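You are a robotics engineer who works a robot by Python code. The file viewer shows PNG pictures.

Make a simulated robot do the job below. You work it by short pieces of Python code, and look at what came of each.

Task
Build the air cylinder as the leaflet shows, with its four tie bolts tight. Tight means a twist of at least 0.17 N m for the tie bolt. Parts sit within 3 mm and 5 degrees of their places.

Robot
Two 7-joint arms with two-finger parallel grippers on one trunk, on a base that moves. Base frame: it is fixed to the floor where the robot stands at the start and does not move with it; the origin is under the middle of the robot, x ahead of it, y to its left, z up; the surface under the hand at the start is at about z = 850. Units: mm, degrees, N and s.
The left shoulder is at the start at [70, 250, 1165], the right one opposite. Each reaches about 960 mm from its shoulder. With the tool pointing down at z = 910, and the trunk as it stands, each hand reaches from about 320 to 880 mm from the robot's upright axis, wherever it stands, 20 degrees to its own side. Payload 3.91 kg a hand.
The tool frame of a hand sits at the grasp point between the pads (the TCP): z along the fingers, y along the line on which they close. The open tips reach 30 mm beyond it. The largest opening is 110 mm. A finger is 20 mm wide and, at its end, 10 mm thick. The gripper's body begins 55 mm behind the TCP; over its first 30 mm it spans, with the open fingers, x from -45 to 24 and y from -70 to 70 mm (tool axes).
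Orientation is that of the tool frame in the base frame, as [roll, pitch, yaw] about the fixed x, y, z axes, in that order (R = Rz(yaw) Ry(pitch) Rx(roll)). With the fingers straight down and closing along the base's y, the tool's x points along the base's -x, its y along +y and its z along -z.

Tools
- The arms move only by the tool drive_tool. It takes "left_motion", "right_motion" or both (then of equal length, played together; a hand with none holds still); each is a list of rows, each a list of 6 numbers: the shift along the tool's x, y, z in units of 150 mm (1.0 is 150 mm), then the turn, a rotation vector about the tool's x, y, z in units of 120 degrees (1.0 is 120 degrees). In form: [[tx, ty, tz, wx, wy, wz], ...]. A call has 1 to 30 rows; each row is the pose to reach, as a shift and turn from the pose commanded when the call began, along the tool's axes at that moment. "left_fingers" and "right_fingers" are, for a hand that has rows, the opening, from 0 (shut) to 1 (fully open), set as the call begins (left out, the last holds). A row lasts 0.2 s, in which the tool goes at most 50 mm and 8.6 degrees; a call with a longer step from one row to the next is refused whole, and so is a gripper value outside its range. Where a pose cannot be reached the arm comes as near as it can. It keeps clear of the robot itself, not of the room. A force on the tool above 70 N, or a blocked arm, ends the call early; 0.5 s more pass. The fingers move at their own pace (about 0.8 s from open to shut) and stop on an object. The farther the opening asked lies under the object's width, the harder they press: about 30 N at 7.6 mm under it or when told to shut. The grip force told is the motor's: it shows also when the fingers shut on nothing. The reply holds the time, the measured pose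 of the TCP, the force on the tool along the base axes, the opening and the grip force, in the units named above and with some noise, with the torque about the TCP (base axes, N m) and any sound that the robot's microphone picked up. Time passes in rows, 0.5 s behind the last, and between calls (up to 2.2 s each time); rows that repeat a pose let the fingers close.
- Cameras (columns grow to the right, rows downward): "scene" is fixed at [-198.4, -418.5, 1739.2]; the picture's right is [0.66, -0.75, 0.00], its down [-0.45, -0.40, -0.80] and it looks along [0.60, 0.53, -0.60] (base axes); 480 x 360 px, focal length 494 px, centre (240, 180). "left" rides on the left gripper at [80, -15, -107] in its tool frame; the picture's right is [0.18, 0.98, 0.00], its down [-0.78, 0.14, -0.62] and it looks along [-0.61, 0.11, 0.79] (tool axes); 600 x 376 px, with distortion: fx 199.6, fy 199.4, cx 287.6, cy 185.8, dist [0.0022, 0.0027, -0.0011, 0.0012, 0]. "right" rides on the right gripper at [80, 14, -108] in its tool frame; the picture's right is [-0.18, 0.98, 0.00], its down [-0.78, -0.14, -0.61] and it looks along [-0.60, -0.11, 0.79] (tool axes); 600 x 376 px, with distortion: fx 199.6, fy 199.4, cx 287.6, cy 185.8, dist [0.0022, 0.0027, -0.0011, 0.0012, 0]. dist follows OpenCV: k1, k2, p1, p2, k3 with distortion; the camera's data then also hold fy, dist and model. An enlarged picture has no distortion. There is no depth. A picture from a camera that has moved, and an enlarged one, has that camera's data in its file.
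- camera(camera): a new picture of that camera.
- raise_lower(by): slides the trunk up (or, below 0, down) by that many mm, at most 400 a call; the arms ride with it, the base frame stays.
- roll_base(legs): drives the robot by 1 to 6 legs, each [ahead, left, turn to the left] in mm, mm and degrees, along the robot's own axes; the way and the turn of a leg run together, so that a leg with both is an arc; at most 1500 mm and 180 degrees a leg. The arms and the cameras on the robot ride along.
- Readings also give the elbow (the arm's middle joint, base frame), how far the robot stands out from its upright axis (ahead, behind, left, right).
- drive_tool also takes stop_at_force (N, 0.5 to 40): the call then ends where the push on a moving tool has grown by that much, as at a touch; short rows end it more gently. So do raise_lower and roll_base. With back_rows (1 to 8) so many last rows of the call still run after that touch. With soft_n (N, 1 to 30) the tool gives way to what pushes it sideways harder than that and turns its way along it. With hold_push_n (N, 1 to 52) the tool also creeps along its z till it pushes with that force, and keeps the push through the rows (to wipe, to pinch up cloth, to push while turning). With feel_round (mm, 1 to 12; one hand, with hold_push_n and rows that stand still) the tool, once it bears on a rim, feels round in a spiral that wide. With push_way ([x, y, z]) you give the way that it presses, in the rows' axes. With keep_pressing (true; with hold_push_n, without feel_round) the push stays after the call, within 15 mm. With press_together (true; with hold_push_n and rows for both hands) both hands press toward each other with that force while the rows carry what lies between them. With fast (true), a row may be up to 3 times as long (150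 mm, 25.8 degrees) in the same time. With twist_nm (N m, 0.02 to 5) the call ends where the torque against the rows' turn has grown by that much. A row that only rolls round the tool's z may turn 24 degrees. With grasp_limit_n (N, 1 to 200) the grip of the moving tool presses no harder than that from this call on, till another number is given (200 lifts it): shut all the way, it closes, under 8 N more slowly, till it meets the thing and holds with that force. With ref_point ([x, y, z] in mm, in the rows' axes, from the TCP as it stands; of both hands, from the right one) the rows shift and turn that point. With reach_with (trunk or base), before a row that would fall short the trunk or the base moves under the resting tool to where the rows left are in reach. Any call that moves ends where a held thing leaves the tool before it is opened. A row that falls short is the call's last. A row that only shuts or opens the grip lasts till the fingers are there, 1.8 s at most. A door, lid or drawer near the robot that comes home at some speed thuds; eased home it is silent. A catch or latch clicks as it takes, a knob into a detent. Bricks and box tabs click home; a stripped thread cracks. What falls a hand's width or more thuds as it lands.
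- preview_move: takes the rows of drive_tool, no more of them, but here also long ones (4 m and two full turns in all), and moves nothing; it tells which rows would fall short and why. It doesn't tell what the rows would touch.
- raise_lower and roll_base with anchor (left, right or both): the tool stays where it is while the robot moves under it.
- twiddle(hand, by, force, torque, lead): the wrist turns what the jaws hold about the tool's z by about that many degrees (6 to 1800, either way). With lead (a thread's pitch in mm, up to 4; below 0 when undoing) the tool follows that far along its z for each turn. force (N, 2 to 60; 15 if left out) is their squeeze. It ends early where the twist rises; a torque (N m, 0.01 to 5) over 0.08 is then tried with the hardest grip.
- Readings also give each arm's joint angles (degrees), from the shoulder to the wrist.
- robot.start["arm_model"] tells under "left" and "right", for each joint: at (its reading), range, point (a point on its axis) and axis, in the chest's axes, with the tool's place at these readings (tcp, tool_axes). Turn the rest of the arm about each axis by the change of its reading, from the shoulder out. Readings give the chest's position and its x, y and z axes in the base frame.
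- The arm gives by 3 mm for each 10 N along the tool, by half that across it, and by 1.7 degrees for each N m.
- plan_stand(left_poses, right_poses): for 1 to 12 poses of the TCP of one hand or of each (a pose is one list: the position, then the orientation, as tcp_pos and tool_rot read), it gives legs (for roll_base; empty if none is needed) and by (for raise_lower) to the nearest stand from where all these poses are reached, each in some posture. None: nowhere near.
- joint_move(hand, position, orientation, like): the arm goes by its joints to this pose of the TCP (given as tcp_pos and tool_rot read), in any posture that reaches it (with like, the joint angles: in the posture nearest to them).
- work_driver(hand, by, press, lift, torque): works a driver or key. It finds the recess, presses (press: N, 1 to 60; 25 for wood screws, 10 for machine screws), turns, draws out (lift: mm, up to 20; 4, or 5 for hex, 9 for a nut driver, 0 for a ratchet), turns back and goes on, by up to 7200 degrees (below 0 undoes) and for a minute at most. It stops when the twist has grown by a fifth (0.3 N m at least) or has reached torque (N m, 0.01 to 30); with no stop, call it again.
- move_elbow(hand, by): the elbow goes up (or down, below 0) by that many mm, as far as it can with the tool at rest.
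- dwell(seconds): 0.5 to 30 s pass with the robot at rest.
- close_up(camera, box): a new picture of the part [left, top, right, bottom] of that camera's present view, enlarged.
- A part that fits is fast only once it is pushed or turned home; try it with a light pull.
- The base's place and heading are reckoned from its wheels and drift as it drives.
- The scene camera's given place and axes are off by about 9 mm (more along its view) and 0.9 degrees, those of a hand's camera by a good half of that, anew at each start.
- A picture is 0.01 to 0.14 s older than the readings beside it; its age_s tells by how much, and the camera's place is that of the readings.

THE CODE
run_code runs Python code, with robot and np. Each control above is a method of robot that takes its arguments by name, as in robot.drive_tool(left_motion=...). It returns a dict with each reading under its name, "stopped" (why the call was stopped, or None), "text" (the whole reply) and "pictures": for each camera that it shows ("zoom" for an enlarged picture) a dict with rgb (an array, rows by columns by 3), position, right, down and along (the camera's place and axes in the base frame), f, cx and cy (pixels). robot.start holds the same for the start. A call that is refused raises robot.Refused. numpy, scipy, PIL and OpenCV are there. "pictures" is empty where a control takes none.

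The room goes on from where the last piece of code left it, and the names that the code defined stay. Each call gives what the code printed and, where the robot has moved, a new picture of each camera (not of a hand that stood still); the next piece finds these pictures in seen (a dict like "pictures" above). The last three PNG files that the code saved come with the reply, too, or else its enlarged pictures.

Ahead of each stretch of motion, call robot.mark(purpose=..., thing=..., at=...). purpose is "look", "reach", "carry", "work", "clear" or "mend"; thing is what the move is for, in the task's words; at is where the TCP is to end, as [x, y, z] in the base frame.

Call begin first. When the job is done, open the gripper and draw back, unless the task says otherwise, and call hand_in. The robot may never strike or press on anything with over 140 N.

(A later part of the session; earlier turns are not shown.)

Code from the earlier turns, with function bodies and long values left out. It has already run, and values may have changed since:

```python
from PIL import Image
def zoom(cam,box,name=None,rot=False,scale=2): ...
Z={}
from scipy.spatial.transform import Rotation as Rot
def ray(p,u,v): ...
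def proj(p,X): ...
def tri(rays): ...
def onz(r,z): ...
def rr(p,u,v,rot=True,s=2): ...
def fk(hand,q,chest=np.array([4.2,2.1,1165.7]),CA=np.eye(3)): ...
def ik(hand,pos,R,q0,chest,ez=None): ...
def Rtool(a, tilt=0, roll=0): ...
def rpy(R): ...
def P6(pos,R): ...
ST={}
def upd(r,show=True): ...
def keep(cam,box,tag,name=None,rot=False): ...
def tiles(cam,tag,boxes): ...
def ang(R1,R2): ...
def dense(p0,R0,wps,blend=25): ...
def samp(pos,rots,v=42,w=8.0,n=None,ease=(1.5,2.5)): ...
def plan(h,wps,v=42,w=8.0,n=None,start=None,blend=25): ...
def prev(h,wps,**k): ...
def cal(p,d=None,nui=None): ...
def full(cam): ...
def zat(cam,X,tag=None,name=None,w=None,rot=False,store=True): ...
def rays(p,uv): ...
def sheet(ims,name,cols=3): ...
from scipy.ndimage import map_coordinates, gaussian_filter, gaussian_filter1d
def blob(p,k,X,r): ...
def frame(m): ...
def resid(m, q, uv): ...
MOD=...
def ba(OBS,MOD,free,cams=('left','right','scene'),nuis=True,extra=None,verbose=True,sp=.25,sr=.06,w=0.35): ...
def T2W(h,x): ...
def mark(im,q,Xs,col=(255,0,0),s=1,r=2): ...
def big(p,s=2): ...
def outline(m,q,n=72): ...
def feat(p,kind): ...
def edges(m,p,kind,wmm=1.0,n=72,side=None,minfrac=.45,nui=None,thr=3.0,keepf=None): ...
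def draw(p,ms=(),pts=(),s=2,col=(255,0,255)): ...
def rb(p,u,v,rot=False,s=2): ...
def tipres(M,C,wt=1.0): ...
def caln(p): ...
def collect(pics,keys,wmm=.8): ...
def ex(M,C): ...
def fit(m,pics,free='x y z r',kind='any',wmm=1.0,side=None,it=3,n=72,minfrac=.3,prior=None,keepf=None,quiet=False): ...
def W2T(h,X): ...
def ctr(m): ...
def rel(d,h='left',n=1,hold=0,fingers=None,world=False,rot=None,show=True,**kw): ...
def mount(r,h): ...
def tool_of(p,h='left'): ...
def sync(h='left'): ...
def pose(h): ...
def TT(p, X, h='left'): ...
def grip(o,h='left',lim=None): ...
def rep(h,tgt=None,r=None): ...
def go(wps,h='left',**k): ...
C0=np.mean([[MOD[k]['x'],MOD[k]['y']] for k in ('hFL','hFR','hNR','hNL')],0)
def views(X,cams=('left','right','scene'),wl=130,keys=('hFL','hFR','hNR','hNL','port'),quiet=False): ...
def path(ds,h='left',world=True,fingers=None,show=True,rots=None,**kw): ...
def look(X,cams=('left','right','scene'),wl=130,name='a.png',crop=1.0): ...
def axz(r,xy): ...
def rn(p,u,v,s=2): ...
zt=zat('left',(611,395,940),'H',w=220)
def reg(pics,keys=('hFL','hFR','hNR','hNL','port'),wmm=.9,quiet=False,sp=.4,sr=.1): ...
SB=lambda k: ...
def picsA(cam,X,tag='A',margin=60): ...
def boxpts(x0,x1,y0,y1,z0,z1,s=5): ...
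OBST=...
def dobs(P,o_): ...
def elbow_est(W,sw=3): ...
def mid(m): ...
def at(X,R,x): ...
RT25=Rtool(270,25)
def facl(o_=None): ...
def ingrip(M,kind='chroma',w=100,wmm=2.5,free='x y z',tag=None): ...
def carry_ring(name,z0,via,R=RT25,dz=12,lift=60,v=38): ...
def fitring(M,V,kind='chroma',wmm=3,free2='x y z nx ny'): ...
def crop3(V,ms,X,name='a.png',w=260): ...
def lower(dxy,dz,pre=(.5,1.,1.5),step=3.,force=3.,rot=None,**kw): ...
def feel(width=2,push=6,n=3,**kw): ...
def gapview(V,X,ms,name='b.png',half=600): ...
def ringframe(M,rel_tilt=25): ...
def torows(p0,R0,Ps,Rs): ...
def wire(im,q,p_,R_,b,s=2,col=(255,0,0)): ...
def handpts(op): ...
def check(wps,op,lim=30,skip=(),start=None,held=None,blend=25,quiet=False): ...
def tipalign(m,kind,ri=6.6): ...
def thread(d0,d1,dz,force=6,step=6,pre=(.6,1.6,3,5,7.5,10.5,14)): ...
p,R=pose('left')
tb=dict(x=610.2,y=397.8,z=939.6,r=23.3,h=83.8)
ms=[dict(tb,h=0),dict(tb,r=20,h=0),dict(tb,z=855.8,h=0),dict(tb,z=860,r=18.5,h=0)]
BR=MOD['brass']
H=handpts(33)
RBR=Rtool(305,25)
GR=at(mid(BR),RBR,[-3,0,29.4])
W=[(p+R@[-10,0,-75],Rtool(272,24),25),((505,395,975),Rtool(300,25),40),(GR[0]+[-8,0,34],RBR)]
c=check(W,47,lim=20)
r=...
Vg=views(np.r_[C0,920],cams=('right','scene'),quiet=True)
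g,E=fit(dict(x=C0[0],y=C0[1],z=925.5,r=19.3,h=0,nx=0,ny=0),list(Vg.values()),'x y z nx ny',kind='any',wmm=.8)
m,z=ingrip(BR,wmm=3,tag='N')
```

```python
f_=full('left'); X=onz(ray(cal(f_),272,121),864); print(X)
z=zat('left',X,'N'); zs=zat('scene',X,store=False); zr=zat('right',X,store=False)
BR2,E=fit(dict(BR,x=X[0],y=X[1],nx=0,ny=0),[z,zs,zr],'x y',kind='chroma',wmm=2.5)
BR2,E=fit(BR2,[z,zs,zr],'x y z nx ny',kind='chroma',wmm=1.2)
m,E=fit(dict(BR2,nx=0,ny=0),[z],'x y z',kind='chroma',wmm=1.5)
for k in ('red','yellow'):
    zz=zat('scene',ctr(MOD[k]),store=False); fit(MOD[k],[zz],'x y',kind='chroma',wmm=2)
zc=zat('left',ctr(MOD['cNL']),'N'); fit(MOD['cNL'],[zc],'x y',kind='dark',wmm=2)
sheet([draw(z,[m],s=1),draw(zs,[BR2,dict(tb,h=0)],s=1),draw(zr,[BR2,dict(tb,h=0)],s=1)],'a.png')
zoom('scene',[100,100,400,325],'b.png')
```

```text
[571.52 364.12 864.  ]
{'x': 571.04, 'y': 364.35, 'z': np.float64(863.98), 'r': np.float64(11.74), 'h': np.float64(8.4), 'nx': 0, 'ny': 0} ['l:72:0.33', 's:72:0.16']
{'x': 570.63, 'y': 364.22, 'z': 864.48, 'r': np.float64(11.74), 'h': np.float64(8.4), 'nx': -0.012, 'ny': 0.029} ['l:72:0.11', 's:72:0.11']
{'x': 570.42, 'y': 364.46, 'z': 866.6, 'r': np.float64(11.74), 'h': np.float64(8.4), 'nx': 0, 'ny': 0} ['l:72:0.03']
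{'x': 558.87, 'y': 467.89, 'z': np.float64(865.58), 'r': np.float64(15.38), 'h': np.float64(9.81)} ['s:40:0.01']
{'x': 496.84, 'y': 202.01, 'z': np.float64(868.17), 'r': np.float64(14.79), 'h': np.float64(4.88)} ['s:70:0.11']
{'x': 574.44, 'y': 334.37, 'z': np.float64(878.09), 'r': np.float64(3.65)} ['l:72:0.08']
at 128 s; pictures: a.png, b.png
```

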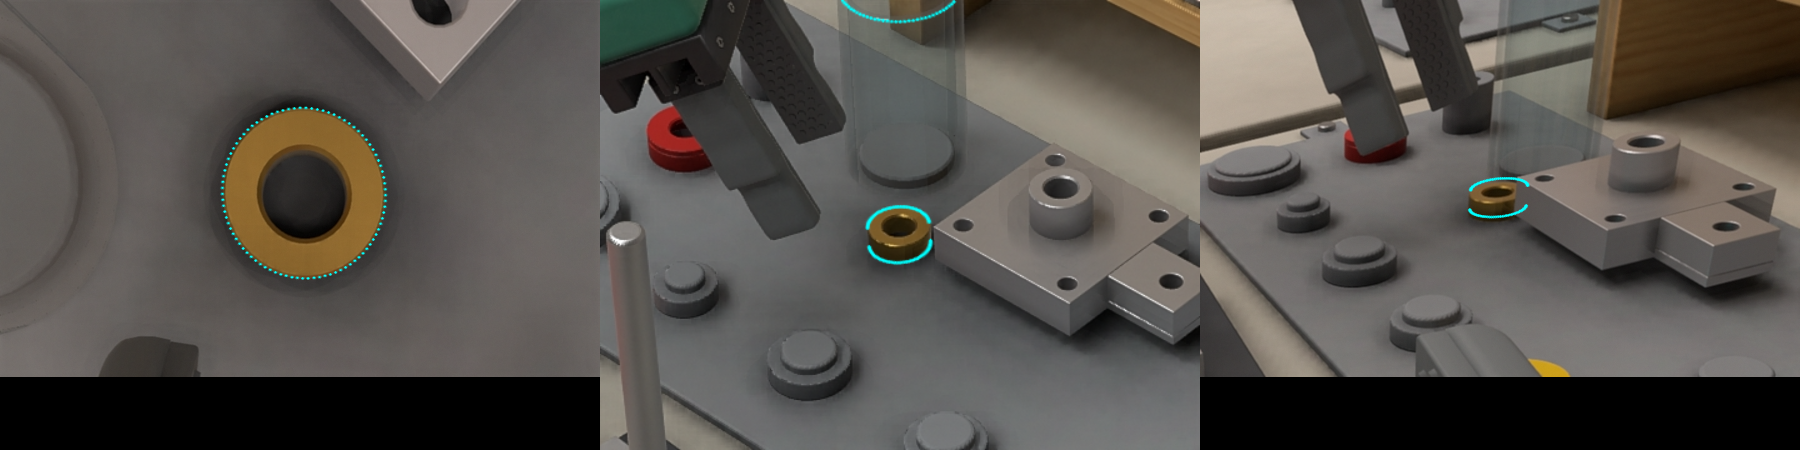

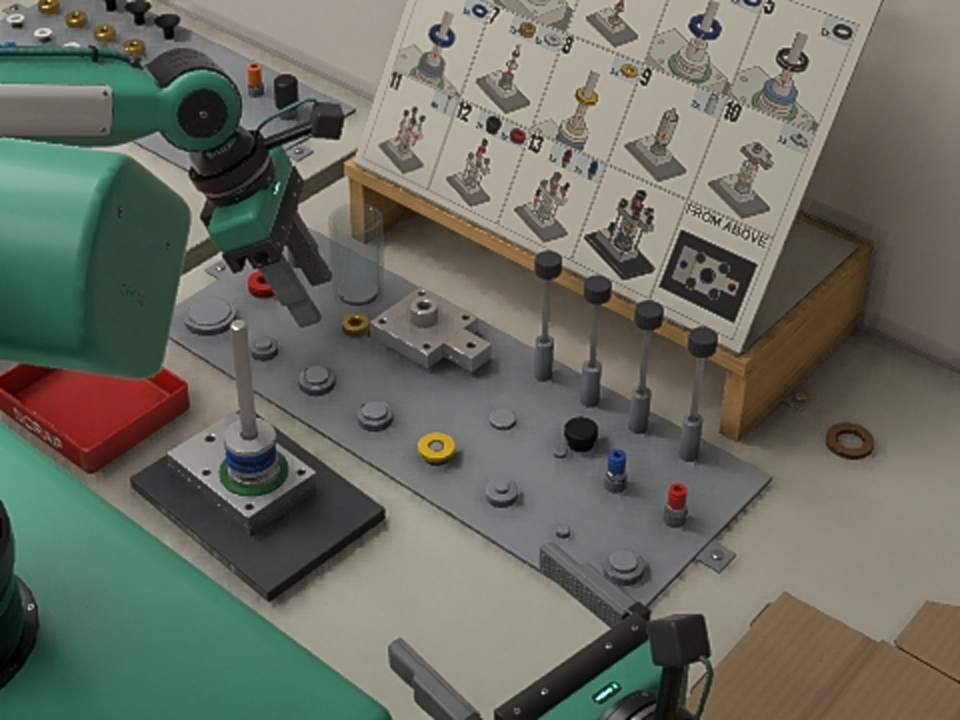

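```python
BR2=dict(BR,x=570.6,y=364.3,z=864.0,r=11.5,h=8.2)
CC=np.mean([[MOD[k]['x'],MOD[k]['y']] for k in ('cFL','cFR','cNR','cNL')],0); print(CC)
_dobs=dobs
def dobs(P,o_):
    if len(o_)==4: return _dobs(P,o_)
    x,y,hx,hy,zt_=o_; d=np.stack([np.abs(P[:,0]-x)-hx,np.abs(P[:,1]-y)-hy,P[:,2]-zt_],1)
    return (np.linalg.norm(np.maximum(d,0),axis=1)+np.minimum(d.max(1),0)).min()
for k in ('c1','c2','c3'): OBST.pop(k,None)
OBST['cap']=(CC[0],CC[1],33,33,878); OBST['tube']=(610.2,397.8,23.4,939.8)
H=handpts(28.5)
for t_,x0,z0 in ((25,-3,29.4),(23,0,30),(0,0,27.5)):
  for a in (range(295,350,5) if t_ else range(230,285,5)):
    G=at(mid(BR2),Rtool(a,t_),[x0,0,z0]); out={}
    for k in ('tube','cap','capboss'):
        out[k]=min([(dobs(G[0]+P@G[1].T,OBST[k]),n_) for n_,P in H.items()])
    print(t_,a,{k:(round(float(v[0]),1),v[1]) for k,v in out.items() if v[0]<20})
```

```text
[601.06 308.5 ]
25 295 {'tube': (-2.6, 'finger'), 'cap': (7.9, 'finger')}
25 300 {'tube': (-1.6, 'finger'), 'cap': (6.5, 'finger')}
25 305 {'tube': (-1.0, 'finger'), 'cap': (5.3, 'finger')}
25 310 {'tube': (-0.8, 'finger'), 'cap': (3.8, 'finger')}
25 315 {'tube': (-0.7, 'finger'), 'cap': (2.6, 'finger')}
25 320 {'tube': (-0.2, 'finger'), 'cap': (0.7, 'finger')}
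25 325 {'tube': (0.8, 'finger'), 'cap': (0.1, 'finger')}
25 330 {'tube': (1.8, 'finger'), 'cap': (-2.1, 'finger')}
25 335 {'tube': (1.4, 'finger'), 'cap': (-3.2, 'finger')}
25 340 {'tube': (1.5, 'finger'), 'cap': (-4.1, 'finger')}
25 345 {'tube': (2.0, 'finger'), 'cap': (-3.7, 'finger')}
23 295 {'tube': (-2.6, 'finger'), 'cap': (10.6, 'finger')}
23 300 {'tube': (-1.6, 'finger'), 'cap': (9.3, 'finger')}
23 305 {'tube': (-1.0, 'finger'), 'cap': (8.1, 'finger')}
23 310 {'tube': (-0.8, 'finger'), 'cap': (6.6, 'finger')}
23 315 {'tube': (-0.4, 'finger'), 'cap': (5.2, 'finger')}
23 320 {'tube': (0.5, 'finger'), 'cap': (3.5, 'finger')}
23 325 {'tube': (1.8, 'finger'), 'cap': (2.0, 'finger')}
23 330 {'tube': (2.5, 'finger'), 'cap': (0.4, 'finger')}
23 335 {'tube': (2.7, 'finger'), 'cap': (-0.8, 'finger')}
23 340 {'tube': (3.2, 'finger'), 'cap': (-2.9, 'finger')}
23 345 {'tube': (4.0, 'finger'), 'cap': (-3.0, 'finger')}
0 230 {'tube': (4.5, 'body'), 'cap': (-0.5, 'finger'), 'capboss': (19.9, 'finger')}
0 235 {'tube': (3.8, 'body'), 'cap': (0.7, 'finger')}
0 240 {'tube': (3.0, 'body'), 'cap': (2.0, 'finger')}
0 245 {'tube': (2.6, 'body'), 'cap': (3.5, 'finger')}
0 250 {'tube': (2.6, 'body'), 'cap': (5.1, 'finger')}
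0 255 {'tube': (2.6, 'body'), 'cap': (6.9, 'finger')}
0 260 {'tube': (2.6, 'body'), 'cap': (8.7, 'finger')}
0 265 {'tube': (2.6, 'body'), 'cap': (10.7, 'finger')}
0 270 {'tube': (1.4, 'finger'), 'cap': (12.8, 'finger')}
0 275 {'tube': (-0.4, 'finger'), 'cap': (14.1, 'finger')}
0 280 {'tube': (-1.7, 'finger'), 'cap': (14.3, 'finger')}
at 128 s; pictures: none, as the robot has not moved
```

```python
sync('left'); RBR=Rtool(255); GR=at(mid(BR2),RBR,[0,0,29.2]); print(GR[0])
W=[((556,366,922),Rtool(272,8),10),(GR[0]+[0,0,16],RBR)]
c=check(W,32,lim=20); check([GR],29,lim=20,start=W[-1])
if c>4:
    robot.mark(purpose='mend',thing='brass bush',at=list(GR[0]))
    r=go(W,v=20,fingers=29,hold=1)
```

```text
[570.6 364.3 889.1]
  clear: tube/finger 4.1 at [561. 366. 916.]; cap/finger 6.4 at [571. 364. 905.] | lowest finger 875.1
  clear: tube/body 4.3 at [571. 364. 889.]; cap/finger 6.8 at [571. 364. 903.]; tube/finger 8.2 at [571. 364. 903.]; tube/motor 10.3 at [571. 364. 889.] | lowest finger 859.1
t=130.3 left pos [570.3 364.6 906. ] rot [179.9, 0.0, -104.8] F [0.4, -0.2, 0.1] T [0.02, 0.0, 0.02] open 29.1 grip 0.0
   q [96.9, 50.3, -110.8, 85.3, 95.7, -75.0, 108.6] elbow [260.4, 548.3, 1191.0] chest [-77.4, -0.1, 1168.1]
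   err [-0.3  0.3  0.9] [0.03 0.1  0.2 ]
at 130 s; pictures: scene, left
```

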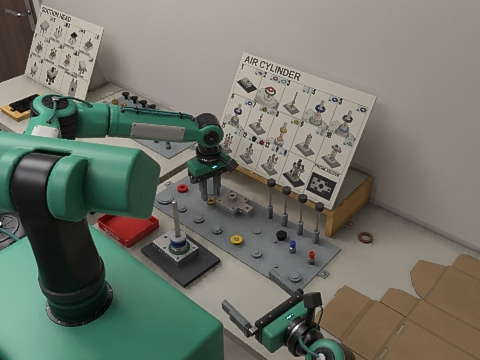

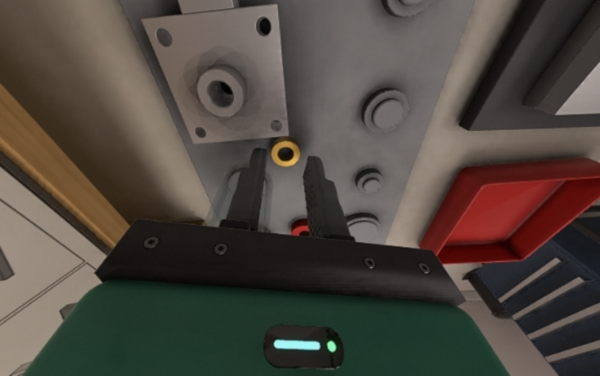

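```python
m,z=ingrip(BR2,wmm=3,free='x y'); m3,_=fit(dict(m,r=11.74),[z],'x y z',kind='chroma',wmm=1.5); print(TT(z,mid(m3)))
zr=zat('right',(590,380,905),store=False); zs=zat('scene',(590,380,905),store=False)
sheet([draw(z,[m],s=1),zr['rgb'],zs['rgb']],'a.png')
```

```text
{'x': 570.91, 'y': 364.17, 'z': 864.0, 'r': 11.5, 'h': 8.2} ['l:70:0.36']
pose [570.89 364.85 905.95] [ 179.77    0.06 -104.83] mid in tool [ 0.7  -0.37 46.05]
{'x': 570.94, 'y': 362.6, 'z': 865.94, 'r': 11.74, 'h': 8.2} ['l:68:0.05']
[ 2.21 -0.8  44.1 ]
at 130 s; pictures: a.png
```

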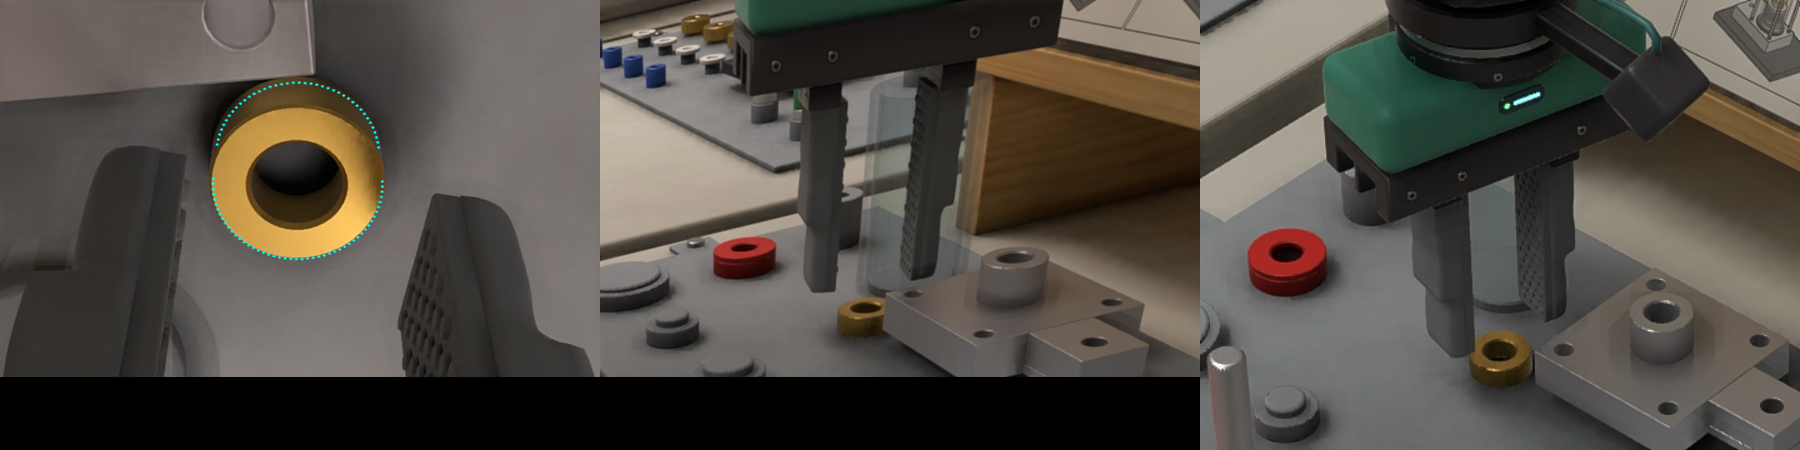

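```python
robot.mark(purpose='reach',thing='brass bush',at=list(GR[0]))
r=lower([.3,-.9],17,pre=(3,),step=4.5,force=3)
if not r['stopped']:
    r=grip(0,lim=22)
    if 20<ST['left_opening']<25:
        p,R=pose('left'); UP=at((C0[0]-.6,C0[1]-.3,1045),RBR,[.5,0,28.5])
        W=[(p+[-2,0,36],R,14),(p+[-50,-10,100],R,30),((430,305,1088),RBR,35),UP]
        robot.mark(purpose='carry',thing='brass bush',at=list(UP[0]))
        if check(W,23,lim=15)>3.5: r=go(W,v=32,hold=1)
```

```text
t=131.7 left pos [572.6 363.2 887.5] rot [179.8, 0.0, -104.8] F [-0.3, 0.2, 0.0] T [0.01, 0.02, 0.01] open 29.1 grip 0.0
   q [96.5, 49.3, -113.2, 84.6, 96.2, -72.3, 108.7] elbow [262.6, 541.3, 1190.3] chest [-77.4, -0.1, 1168.4]
   err [ 1.41 -0.75 -1.45] [-0.07 -0.01  0.03]
grip 132.9 22.4 17.4 [0.4, 0.6, -0.6] None
  clear: tube/body 6.0 at [571. 364. 891.]; cap/finger 7.3 at [571. 364. 891.]; tube/finger 8.4 at [571. 364. 891.]; rod/finger 10.7 at [ 367.  277. 1074.]; tube/motor 12.1 at [571. 364. 891.] | lowest finger 860.9
t=135.9 left pos [ 365.7  277.8 1071.3] rot [-179.8, 0.1, -105.4] F [-0.5, 0.5, 0.3] T [0.0, 0.0, 0.01] open 22.4 grip 17.7
   q [118.2, 62.2, -105.9, 126.1, 105.5, -89.9, 136.8] elbow [170.5, 598.1, 1255.7] chest [-78.0, 0.5, 1165.8]
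   err [-0.97  1.29 -2.2 ] [ 0.04 -0.22 -0.4 ]
at 136 s; pictures: scene, left
```

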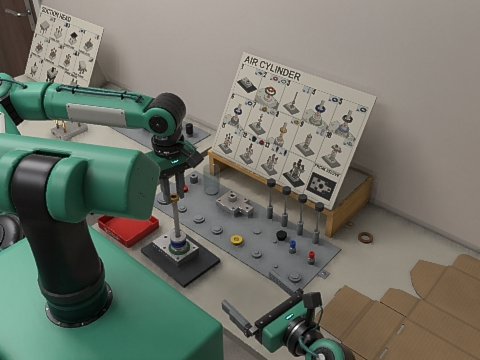

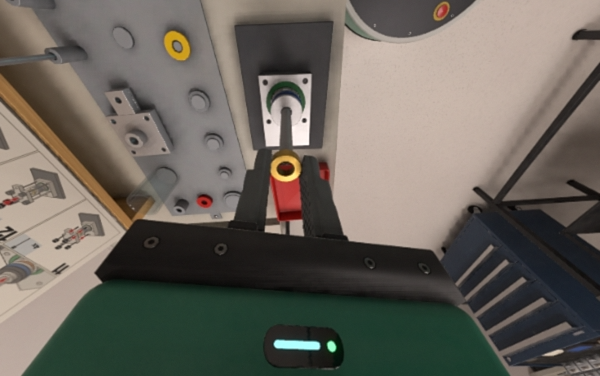

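```python
def rodaxis(V,z0=990,z1=1028,r_=5.9,c0=None,cams=None,quiet=False):
    # rod centre from its two side edges, in each picture, between two heights
    c=np.array(C0 if c0 is None else c0,float); out=[]
    for it in range(2):
        A=[];B=[]
        for cam,p_ in V.items():
            if cams and cam not in cams: continue
            q=caln(p_); d=c-q['position'][:2]; d/=np.linalg.norm(d); n=np.array([-d[1],d[0]]); H_,W_=p_['rgb'].shape[:2]
            ts=np.arange(-r_-2.5,r_+2.51,.05); zs=np.linspace(z0,z1,25)
            P=np.array([[[*(c+n*t),z] for t in ts] for z in zs]); uv=proj(q,P.reshape(-1,3)).reshape(len(zs),len(ts),2)
            ok=(uv[...,0].min(1)>1)&(uv[...,0].max(1)<W_-2)&(uv[...,1].min(1)>1)&(uv[...,1].max(1)<H_-2)
            if ok.sum()<5: continue
            G=0
            for ch in range(3):
                pr=map_coordinates(np.log(p_['rgb'][...,ch].astype(float)+10),[uv[ok,:,1],uv[ok,:,0]],order=1); G=G+gaussian_filter1d(pr,3,axis=1,order=1)**2
            G=np.median(np.sqrt(G),0); best=None
            for rr_ in np.arange(r_-.35,r_+.36,.05):
                for o_ in np.arange(-2,2.01,.05):
                    sc=np.sqrt(np.interp(o_-rr_,ts,G)*np.interp(o_+rr_,ts,G))
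                    if best is None or sc>best[0]: best=(sc,o_,rr_)
            A.append(n);B.append(best[1]); out.append((cam,round(best[1],2),round(best[2],2)))
        A=np.array(A);B=np.array(B); c=c+np.linalg.solve(A.T@A+1e-3*np.eye(2),A.T@B)
    if not quiet: print('axis',c,out[-len(A):])
    return c
sync('left'); print(pose('left')[0],rpy(pose('left')[1]))
X=T2W('left',[1,0,28.5])+[0,0,4.1]
V=views(X-[0,0,8],wl=100,quiet=True)
m=fitring(dict(x=X[0],y=X[1],z=X[2],r=11.6,h=8.3,nx=0,ny=0),V,wmm=2.5)
ra=rodaxis(V,1012,1030)
rt=dict(x=ra[0],y=ra[1],z=1033,r=5.9,h=20)
b=ctr(m)-frame(m)[:,2]*m['h']; print('bottom centre',b,'minus rod',b[:2]-ra)
crop3(V,[m,rt],ctr(m)-[0,0,8])
```

```text
[ 366.69  276.37 1071.55] [-179.85   -0.01 -105.28]
{'x': 367.07, 'y': 278.02, 'z': 1047.26, 'r': 11.6, 'h': 8.3, 'nx': -0.016, 'ny': -0.018} ['l:35:0.25', 'r:64:0.03', 's:52:0.10']
mid in tool [-1.48 -0.46 28.53] off [-0.01  1.77]
axis [366.65 276.38] [('left', np.float64(0.2), np.float64(6.05)), ('right', np.float64(-0.2), np.float64(5.95)), ('scene', np.float64(0.0), np.float64(5.9))]
bottom centre [ 367.2   278.17 1038.96] minus rod [0.55 1.79]
at 136 s; pictures: a.png
```

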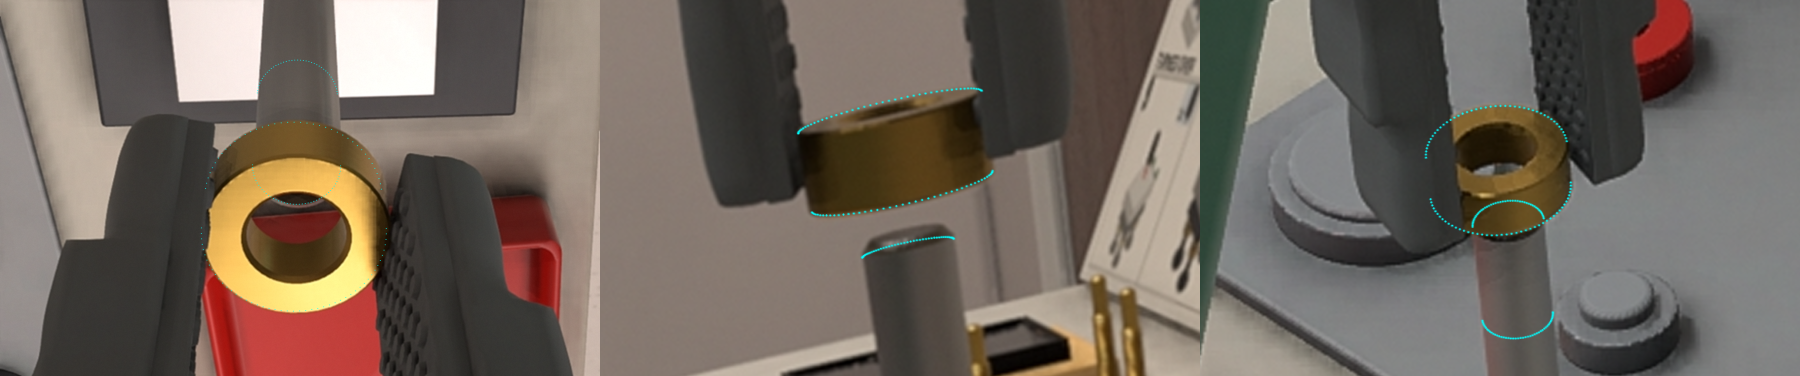

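```python
MH=TT(V['left'],mid(m))
robot.mark(purpose='carry',thing='brass bush',at=list(pose('left')[0]+[-.5,-1.8,-87]))
r=thread([-.55,-1.8],[-.8,-1.8],87,pre=(.4,1,2,3.5,5.5,8,11,15))
look(np.r_[C0,T2W('left',MH)[2]-10],crop=.6,wl=100)
```

```text
t=140.7 left pos [366.2 274.7 983.5] rot [-179.9, 0.1, -105.4] F [-0.2, 0.1, -0.7] T [0.04, 0.02, 0.02] open 22.4 grip 17.4
   q [109.1, 62.3, -110.6, 128.2, 94.4, -81.7, 138.8] elbow [182.6, 596.3, 1227.1] chest [-77.8, -0.0, 1166.9]
   err [ 0.31  0.13 -1.05] [ 0.12  0.02 -0.12]
at 141 s; pictures: scene, left, a.png
```

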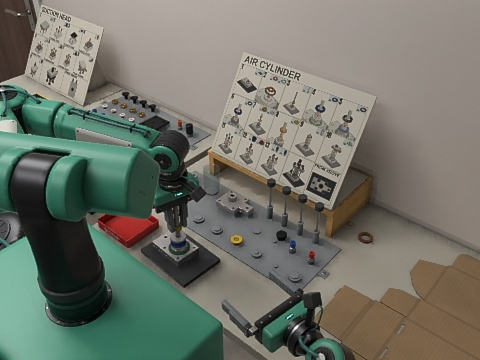

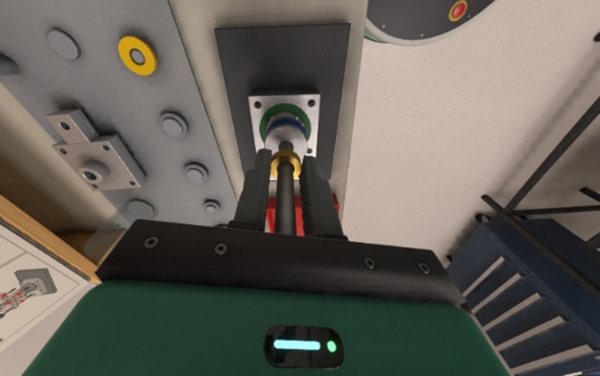

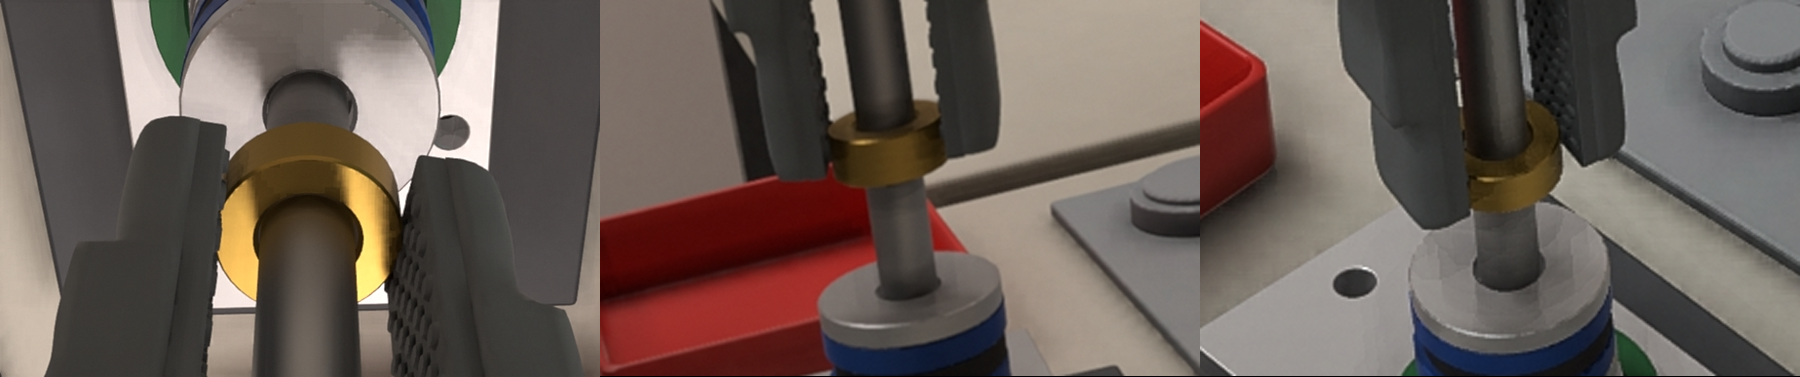

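```python
sync('left'); p,R=pose('left')
YL=dict(MOD['yellow'],h=4.7); GY=at(mid(YL),RT25,[0,0,26.3]); print(GY[0])
W=[(p+[-3,-14,16],R,8),(p+[5,-48,22],R,20),((470,205,985),Rtool(266,14),40),(GY[0]+[0,3,24],RT25)]
c=check(W,40,lim=20)
if c>3.5:
    robot.mark(purpose='clear',thing='brass bush',at=list(W[1][0]))
    grip(40)
    robot.mark(purpose='reach',thing='yellow bumper ring',at=list(GY[0]))
    r=go(W,v=28,hold=1)
```

```text
[496.85 213.24 889.66]
  clear: rod/body 6.9 at [365. 272. 986.]; rod/finger 13.1 at [365. 272. 986.]; yellow/finger 16.0 at [497. 216. 914.]; rod/motor 17.4 at [365. 272. 986.] | lowest finger 882.2
grip 141.2 40.5 0.0 [-0.3, 0.2, 1.0] None
t=143.7 left pos [496.1 218.2 915.2] rot [-179.8, -25.1, -90.0] F [0.7, -0.1, -0.2] T [0.01, -0.02, -0.02] open 40.5 grip 0.0
   q [92.8, 53.3, -105.5, 103.0, 107.0, -58.1, 132.6] elbow [245.3, 557.4, 1175.9] chest [-77.4, -0.0, 1167.2]
   err [-0.75  1.96  1.54] [-0.1  -0.18  0.08]
at 144 s; pictures: scene, left
```

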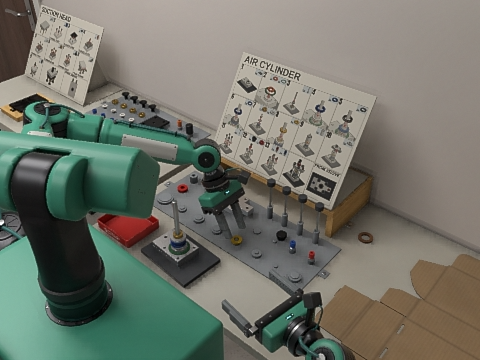

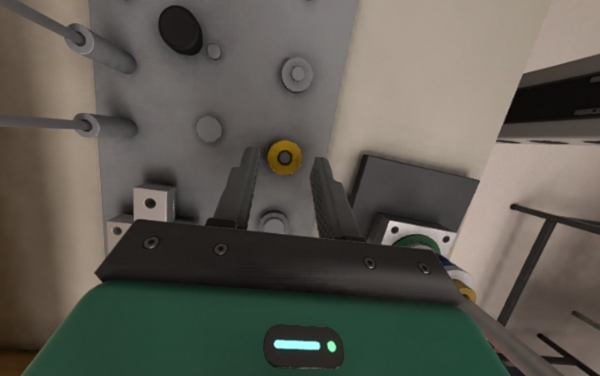

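```python
Vg=views(np.r_[C0,925],cams=('right','scene'),quiet=True)
g,E=fit(dict(x=C0[0]-.4,y=C0[1],z=934.3,r=11.6,h=8.3),list(Vg.values()),'x y z',kind='chroma',wmm=1.5)
m,z=ingrip(YL,wmm=3,free='x y')
crop3({'left':z,**Vg},[m,g],np.r_[C0,920])
```

```text
{'x': 366.9, 'y': 276.03, 'z': 935.32, 'r': 11.6, 'h': 8.3} ['r:44:0.07', 's:60:0.09']
{'x': 496.04, 'y': 201.31, 'z': np.float64(868.17), 'r': np.float64(14.79), 'h': 4.7} ['l:72:0.09']
pose [496.08 215.96 915.4 ] [-179.84  -25.05  -89.96] mid in tool [-7.72  0.19 51.12]
at 144 s; pictures: a.png
```

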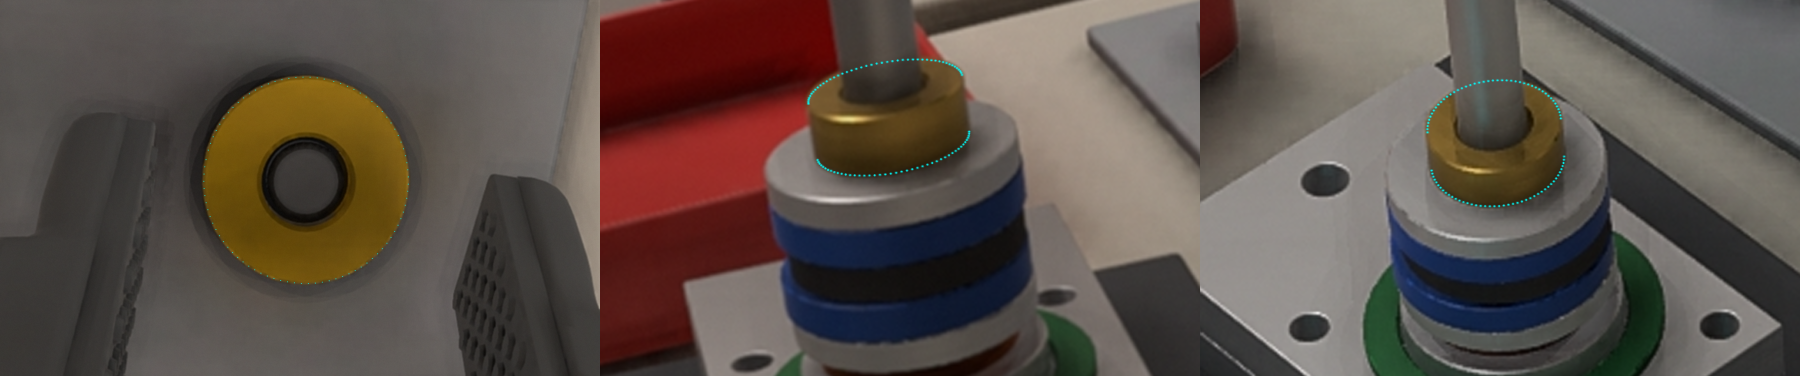

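```python
def descend(G,n=6,force=3,k=2.2):
    p,R=pose('left'); d=G[0]-p; rv=np.degrees(Rot.from_matrix(G[1]@R.T).as_rotvec())
    return path([[d[0]*min(1,f*k),d[1]*min(1,f*k),d[2]*f] for f in np.linspace(0,1,n+1)[1:]],rots=[rv]*n,stop_at_force=force)
GY=at(mid(m),RT25,[0.5,0,26.3])
robot.mark(purpose='reach',thing='yellow bumper ring',at=list(GY[0]))
r=descend(GY)
```

```text
t=145.4 left pos [496.6 215.6 890.1] rot [179.8, -25.4, -89.8] F [-1.0, -0.6, -0.5] T [0.02, 0.03, 0.03] open 40.5 grip 0.1
   q [90.0, 52.6, -105.8, 101.8, 106.1, -56.2, 131.6] elbow [249.0, 557.6, 1164.8] chest [-77.4, -0.1, 1167.2]
   err [0.56 2.72 0.66] [-0.4   0.18  0.11]
at 145 s; pictures: scene, left
```

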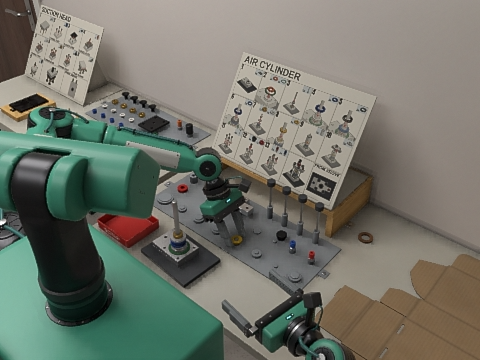

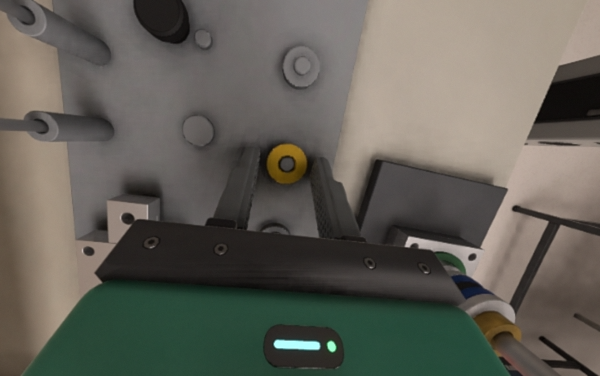

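```python
m,z=ingrip(m,wmm=2.5,free='x y'); t=TT(z,mid(m))
if abs(t[0])<3 and abs(t[1])<1.6 and 24<t[2]<28.2:
    robot.mark(purpose='reach',thing='yellow bumper ring',at=list(pose('left')[0]))
    r=grip(0,lim=22)
    if 26<ST['left_opening']<31:
        p,R=pose('left'); UP=at((C0[0]-.5,C0[1]-.5,1043.5),RT25,t*[1,0,1])
        W=[(p+[0,0,50],R,25),((450,240,1088),RT25,45),UP]
        robot.mark(purpose='carry',thing='yellow bumper ring',at=list(UP[0]))
        if check(W,29,lim=15,skip=('yellow',))>3.5: r=go(W,v=32,hold=1)
Image.fromarray(draw(z,[m],s=1)).save('a.png')
```

```text
{'x': 495.76, 'y': 200.7, 'z': np.float64(868.17), 'r': np.float64(14.79), 'h': 4.7} ['l:72:0.08']
pose [496.2  213.47 889.03] [179.77 -25.4  -89.84] mid in tool [ 1.58  0.37 26.44]
grip 146.4 29.2 20.6 [-0.4, -0.1, 0.2] None
  clear: rod/finger 3.8 at [ 375.  283. 1069.] | lowest finger 859.6
t=149.4 left pos [ 367.8  289.6 1066.1] rot [-179.9, -25.0, -90.0] F [-0.1, -1.0, 0.5] T [0.01, 0.02, 0.06] open 29.2 grip 19.5
   q [108.2, 75.5, -98.0, 123.7, 115.7, -76.5, 137.3] elbow [104.2, 631.2, 1201.3] chest [-78.2, 0.2, 1167.1]
   err [ 1.16  1.16 -0.7 ] [ 0.   -0.09  0.04]
at 149 s; pictures: scene, left, a.png
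```

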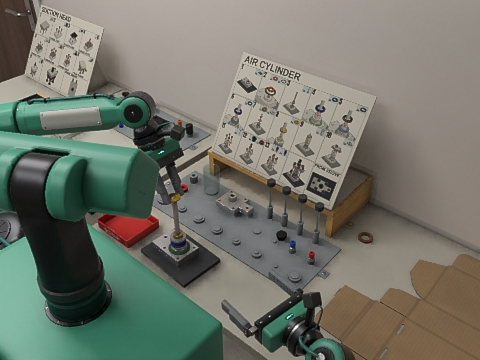

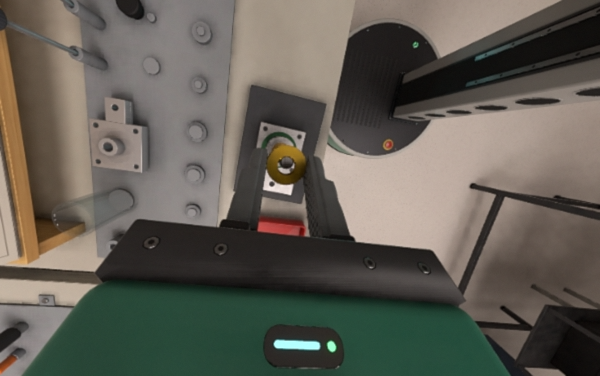

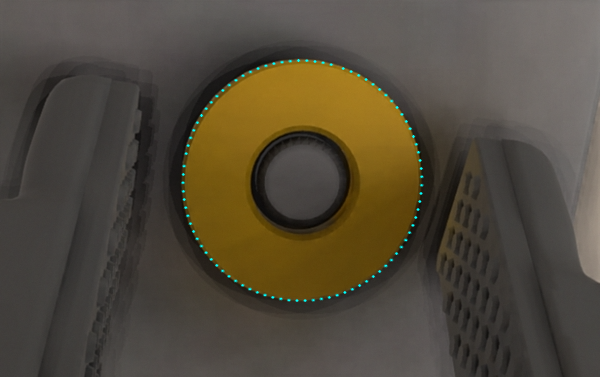

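```python
sync('left'); print(pose('left')[0],rpy(pose('left')[1]))
X=T2W('left',[1.5,0,26.2])+[0,0,2.35]
V=views(X-[0,0,6],wl=100,quiet=True)
m=fitring(dict(x=X[0],y=X[1],z=X[2],r=14.75,h=4.7,nx=0,ny=0),V,wmm=2.5)
ra=rodaxis(V,1005,1024,cams=('right','scene'))
rt=dict(x=ra[0],y=ra[1],z=1033,r=5.9,h=0)
b=ctr(m)-frame(m)[:,2]*m['h']; print('bottom centre',b,'minus rod',b[:2]-ra)
crop3(V,[m,rt],ctr(m)-[0,0,6]); gapview(V,ctr(m),[rt,dict(m,r=6.9,h=0)],half=400)
```

```text
[ 367.92  289.15 1066.61] [-179.98  -25.1   -89.97]
{'x': 367.27, 'y': 277.68, 'z': 1046.57, 'r': 14.75, 'h': 4.7, 'nx': -0.048, 'ny': 0.008} ['l:72:0.06', 'r:63:0.06', 's:51:0.28']
mid in tool [ 1.02 -0.07 25.41] off [0.24 1.33]
axis [366.81 276.48] [('right', np.float64(0.0), np.float64(5.95)), ('scene', np.float64(0.0), np.float64(5.9))]
bottom centre [ 367.5   277.65 1041.87] minus rod [0.69 1.17]
at 149 s; pictures: a.png, b.png
```

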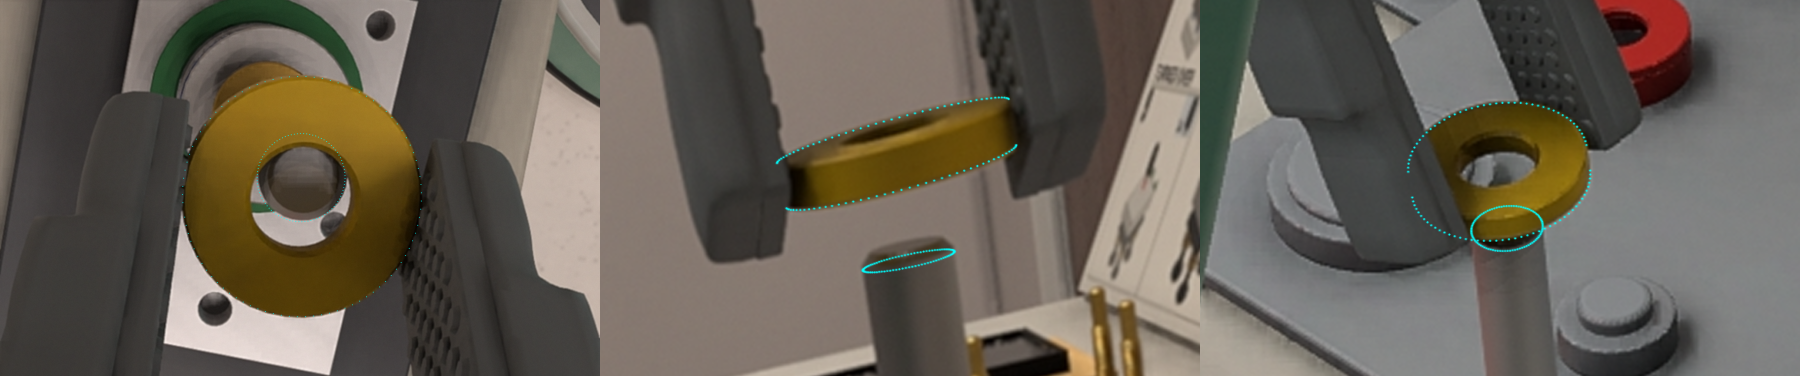

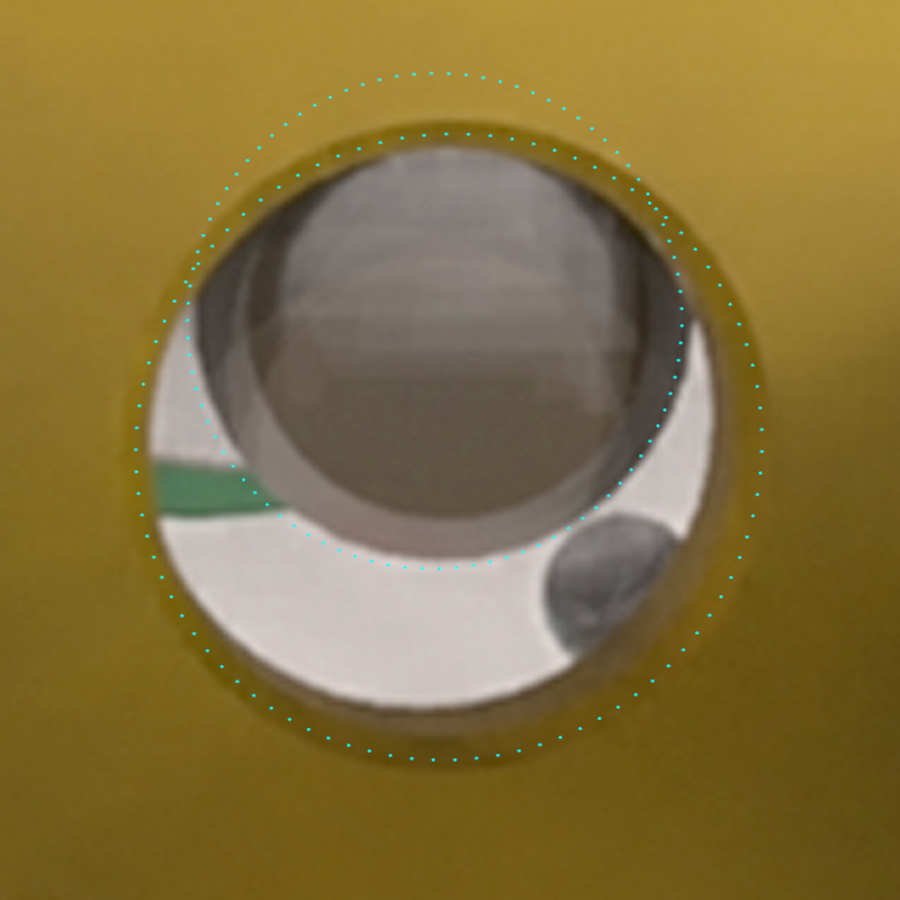

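```python
MH=TT(V['left'],mid(m))
robot.mark(purpose='carry',thing='yellow bumper ring',at=list(pose('left')[0]+[-.8,-1.4,-106]))
r=thread([-.8,-1.4],[-1.3,-1.2],107.5,pre=(1,2.2,4,6,8.5,11.5,15))
look(np.r_[C0,T2W('left',MH)[2]-5],crop=.55,wl=100)
```

```text
t=155.3 left pos [365.1 288.2 962.6] rot [-179.6, -24.7, -90.0] F [0.0, 0.3, 0.5] T [-0.03, 0.01, -0.01] open 29.2 grip 20.2
   q [98.3, 75.8, -105.1, 125.0, 104.8, -64.5, 134.2] elbow [105.2, 632.4, 1179.9] chest [-78.1, 0.7, 1170.1]
   err [-1.52  0.25  3.49] [ 0.4  -0.34  0.13]
   >> stopped in row 23 (left hand): the force on the tool changed by as much as was asked; the commanded pose now lies on the row's line, as far along as the tool got ['heard: snap', "stopped in row 23 (left hand): the force on the tool changed by as much as was asked; the commanded pose now lies on the row's line, as far along as the tool got"]
at 155 s; pictures: scene, left, a.png
```

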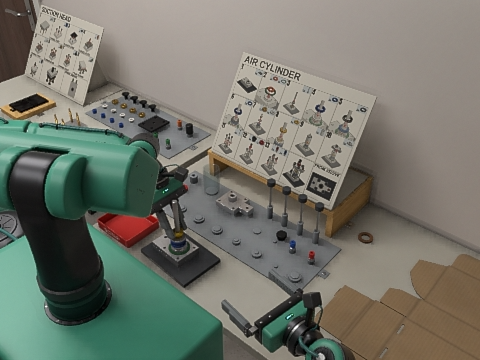

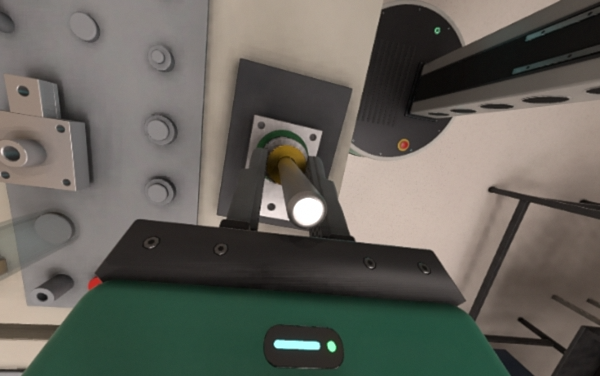

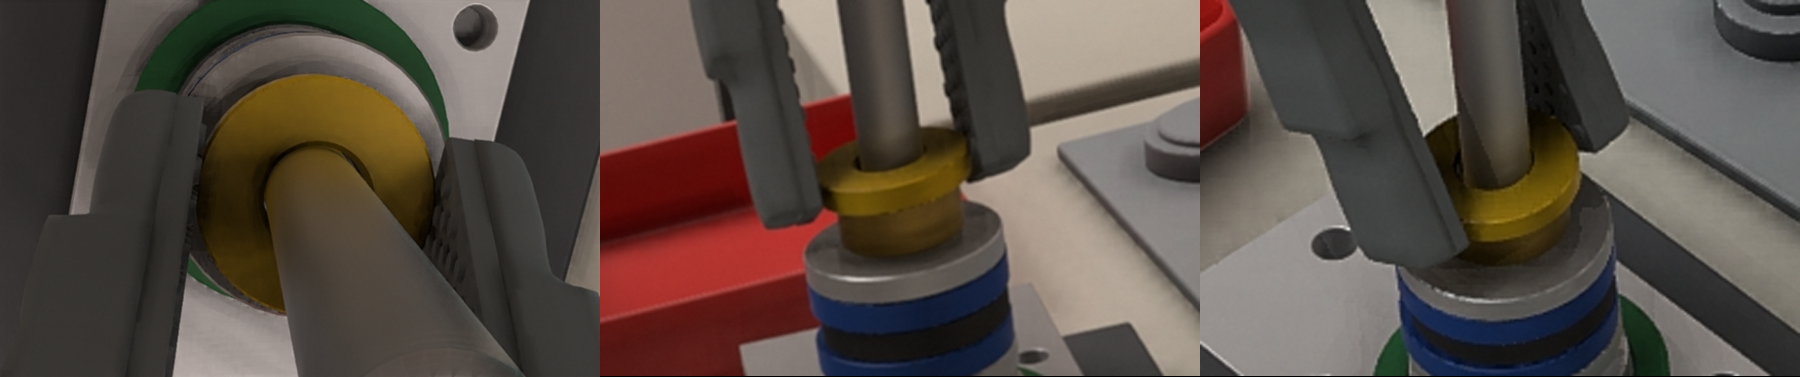

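```python
sync('left'); print(pose('left')[0],rpy(pose('left')[1]))
V=views(np.r_[C0,925],wl=100,quiet=True); V2={c:V[c] for c in ('right','scene')}
X=T2W('left',MH)+[0,0,2.35]
m=fitring(dict(m,x=X[0],y=X[1],z=X[2]),V,wmm=2)
w_,E=fit(dict(x=C0[0]-.5,y=C0[1]-.3,z=926.7,r=19.2,h=0),list(V2.values()),'x y z',kind='any',wmm=.9,side='near')
def big2(V2,X,ms,name='a.png',w=110):
    ims=[]
    for c,z in V2.items():
        s=int(900/(w*(1.0 if c=='right' else .9))); im=draw(z,ms,s=s); u,v=(proj(caln(z),X)+.5)*s; l=int(np.clip(u-450,0,im.shape[1]-900)); t=int(np.clip(v-450,0,im.shape[0]-900)); ims.append(im[t:t+900,l:l+900])
    Image.fromarray(np.clip((np.hstack(ims)/255.)**.8*255,0,255).astype(np.uint8)).save(name)
big2(V2,np.r_[C0,917],[],w=190); big2(Vg,np.r_[C0,917],[],name='b.png',w=190)
```

```text
[365.35 287.93 962.53] [-179.71  -24.71  -89.99]
{'x': 365.94, 'y': 276.65, 'z': 941.48, 'r': 14.75, 'h': 4.7, 'nx': -0.072, 'ny': 0.015} ['l:56:0.12', 'r:43:0.09', 's:39:0.24']
mid in tool [ 1.   -0.03 25.41] off [-1.03  0.29]
{'x': 366.55, 'y': 276.45, 'z': 927.17, 'r': 19.2, 'h': 0} ['r:34:0.04', 's:30:0.02']
at 155 s; pictures: a.png, b.png
```

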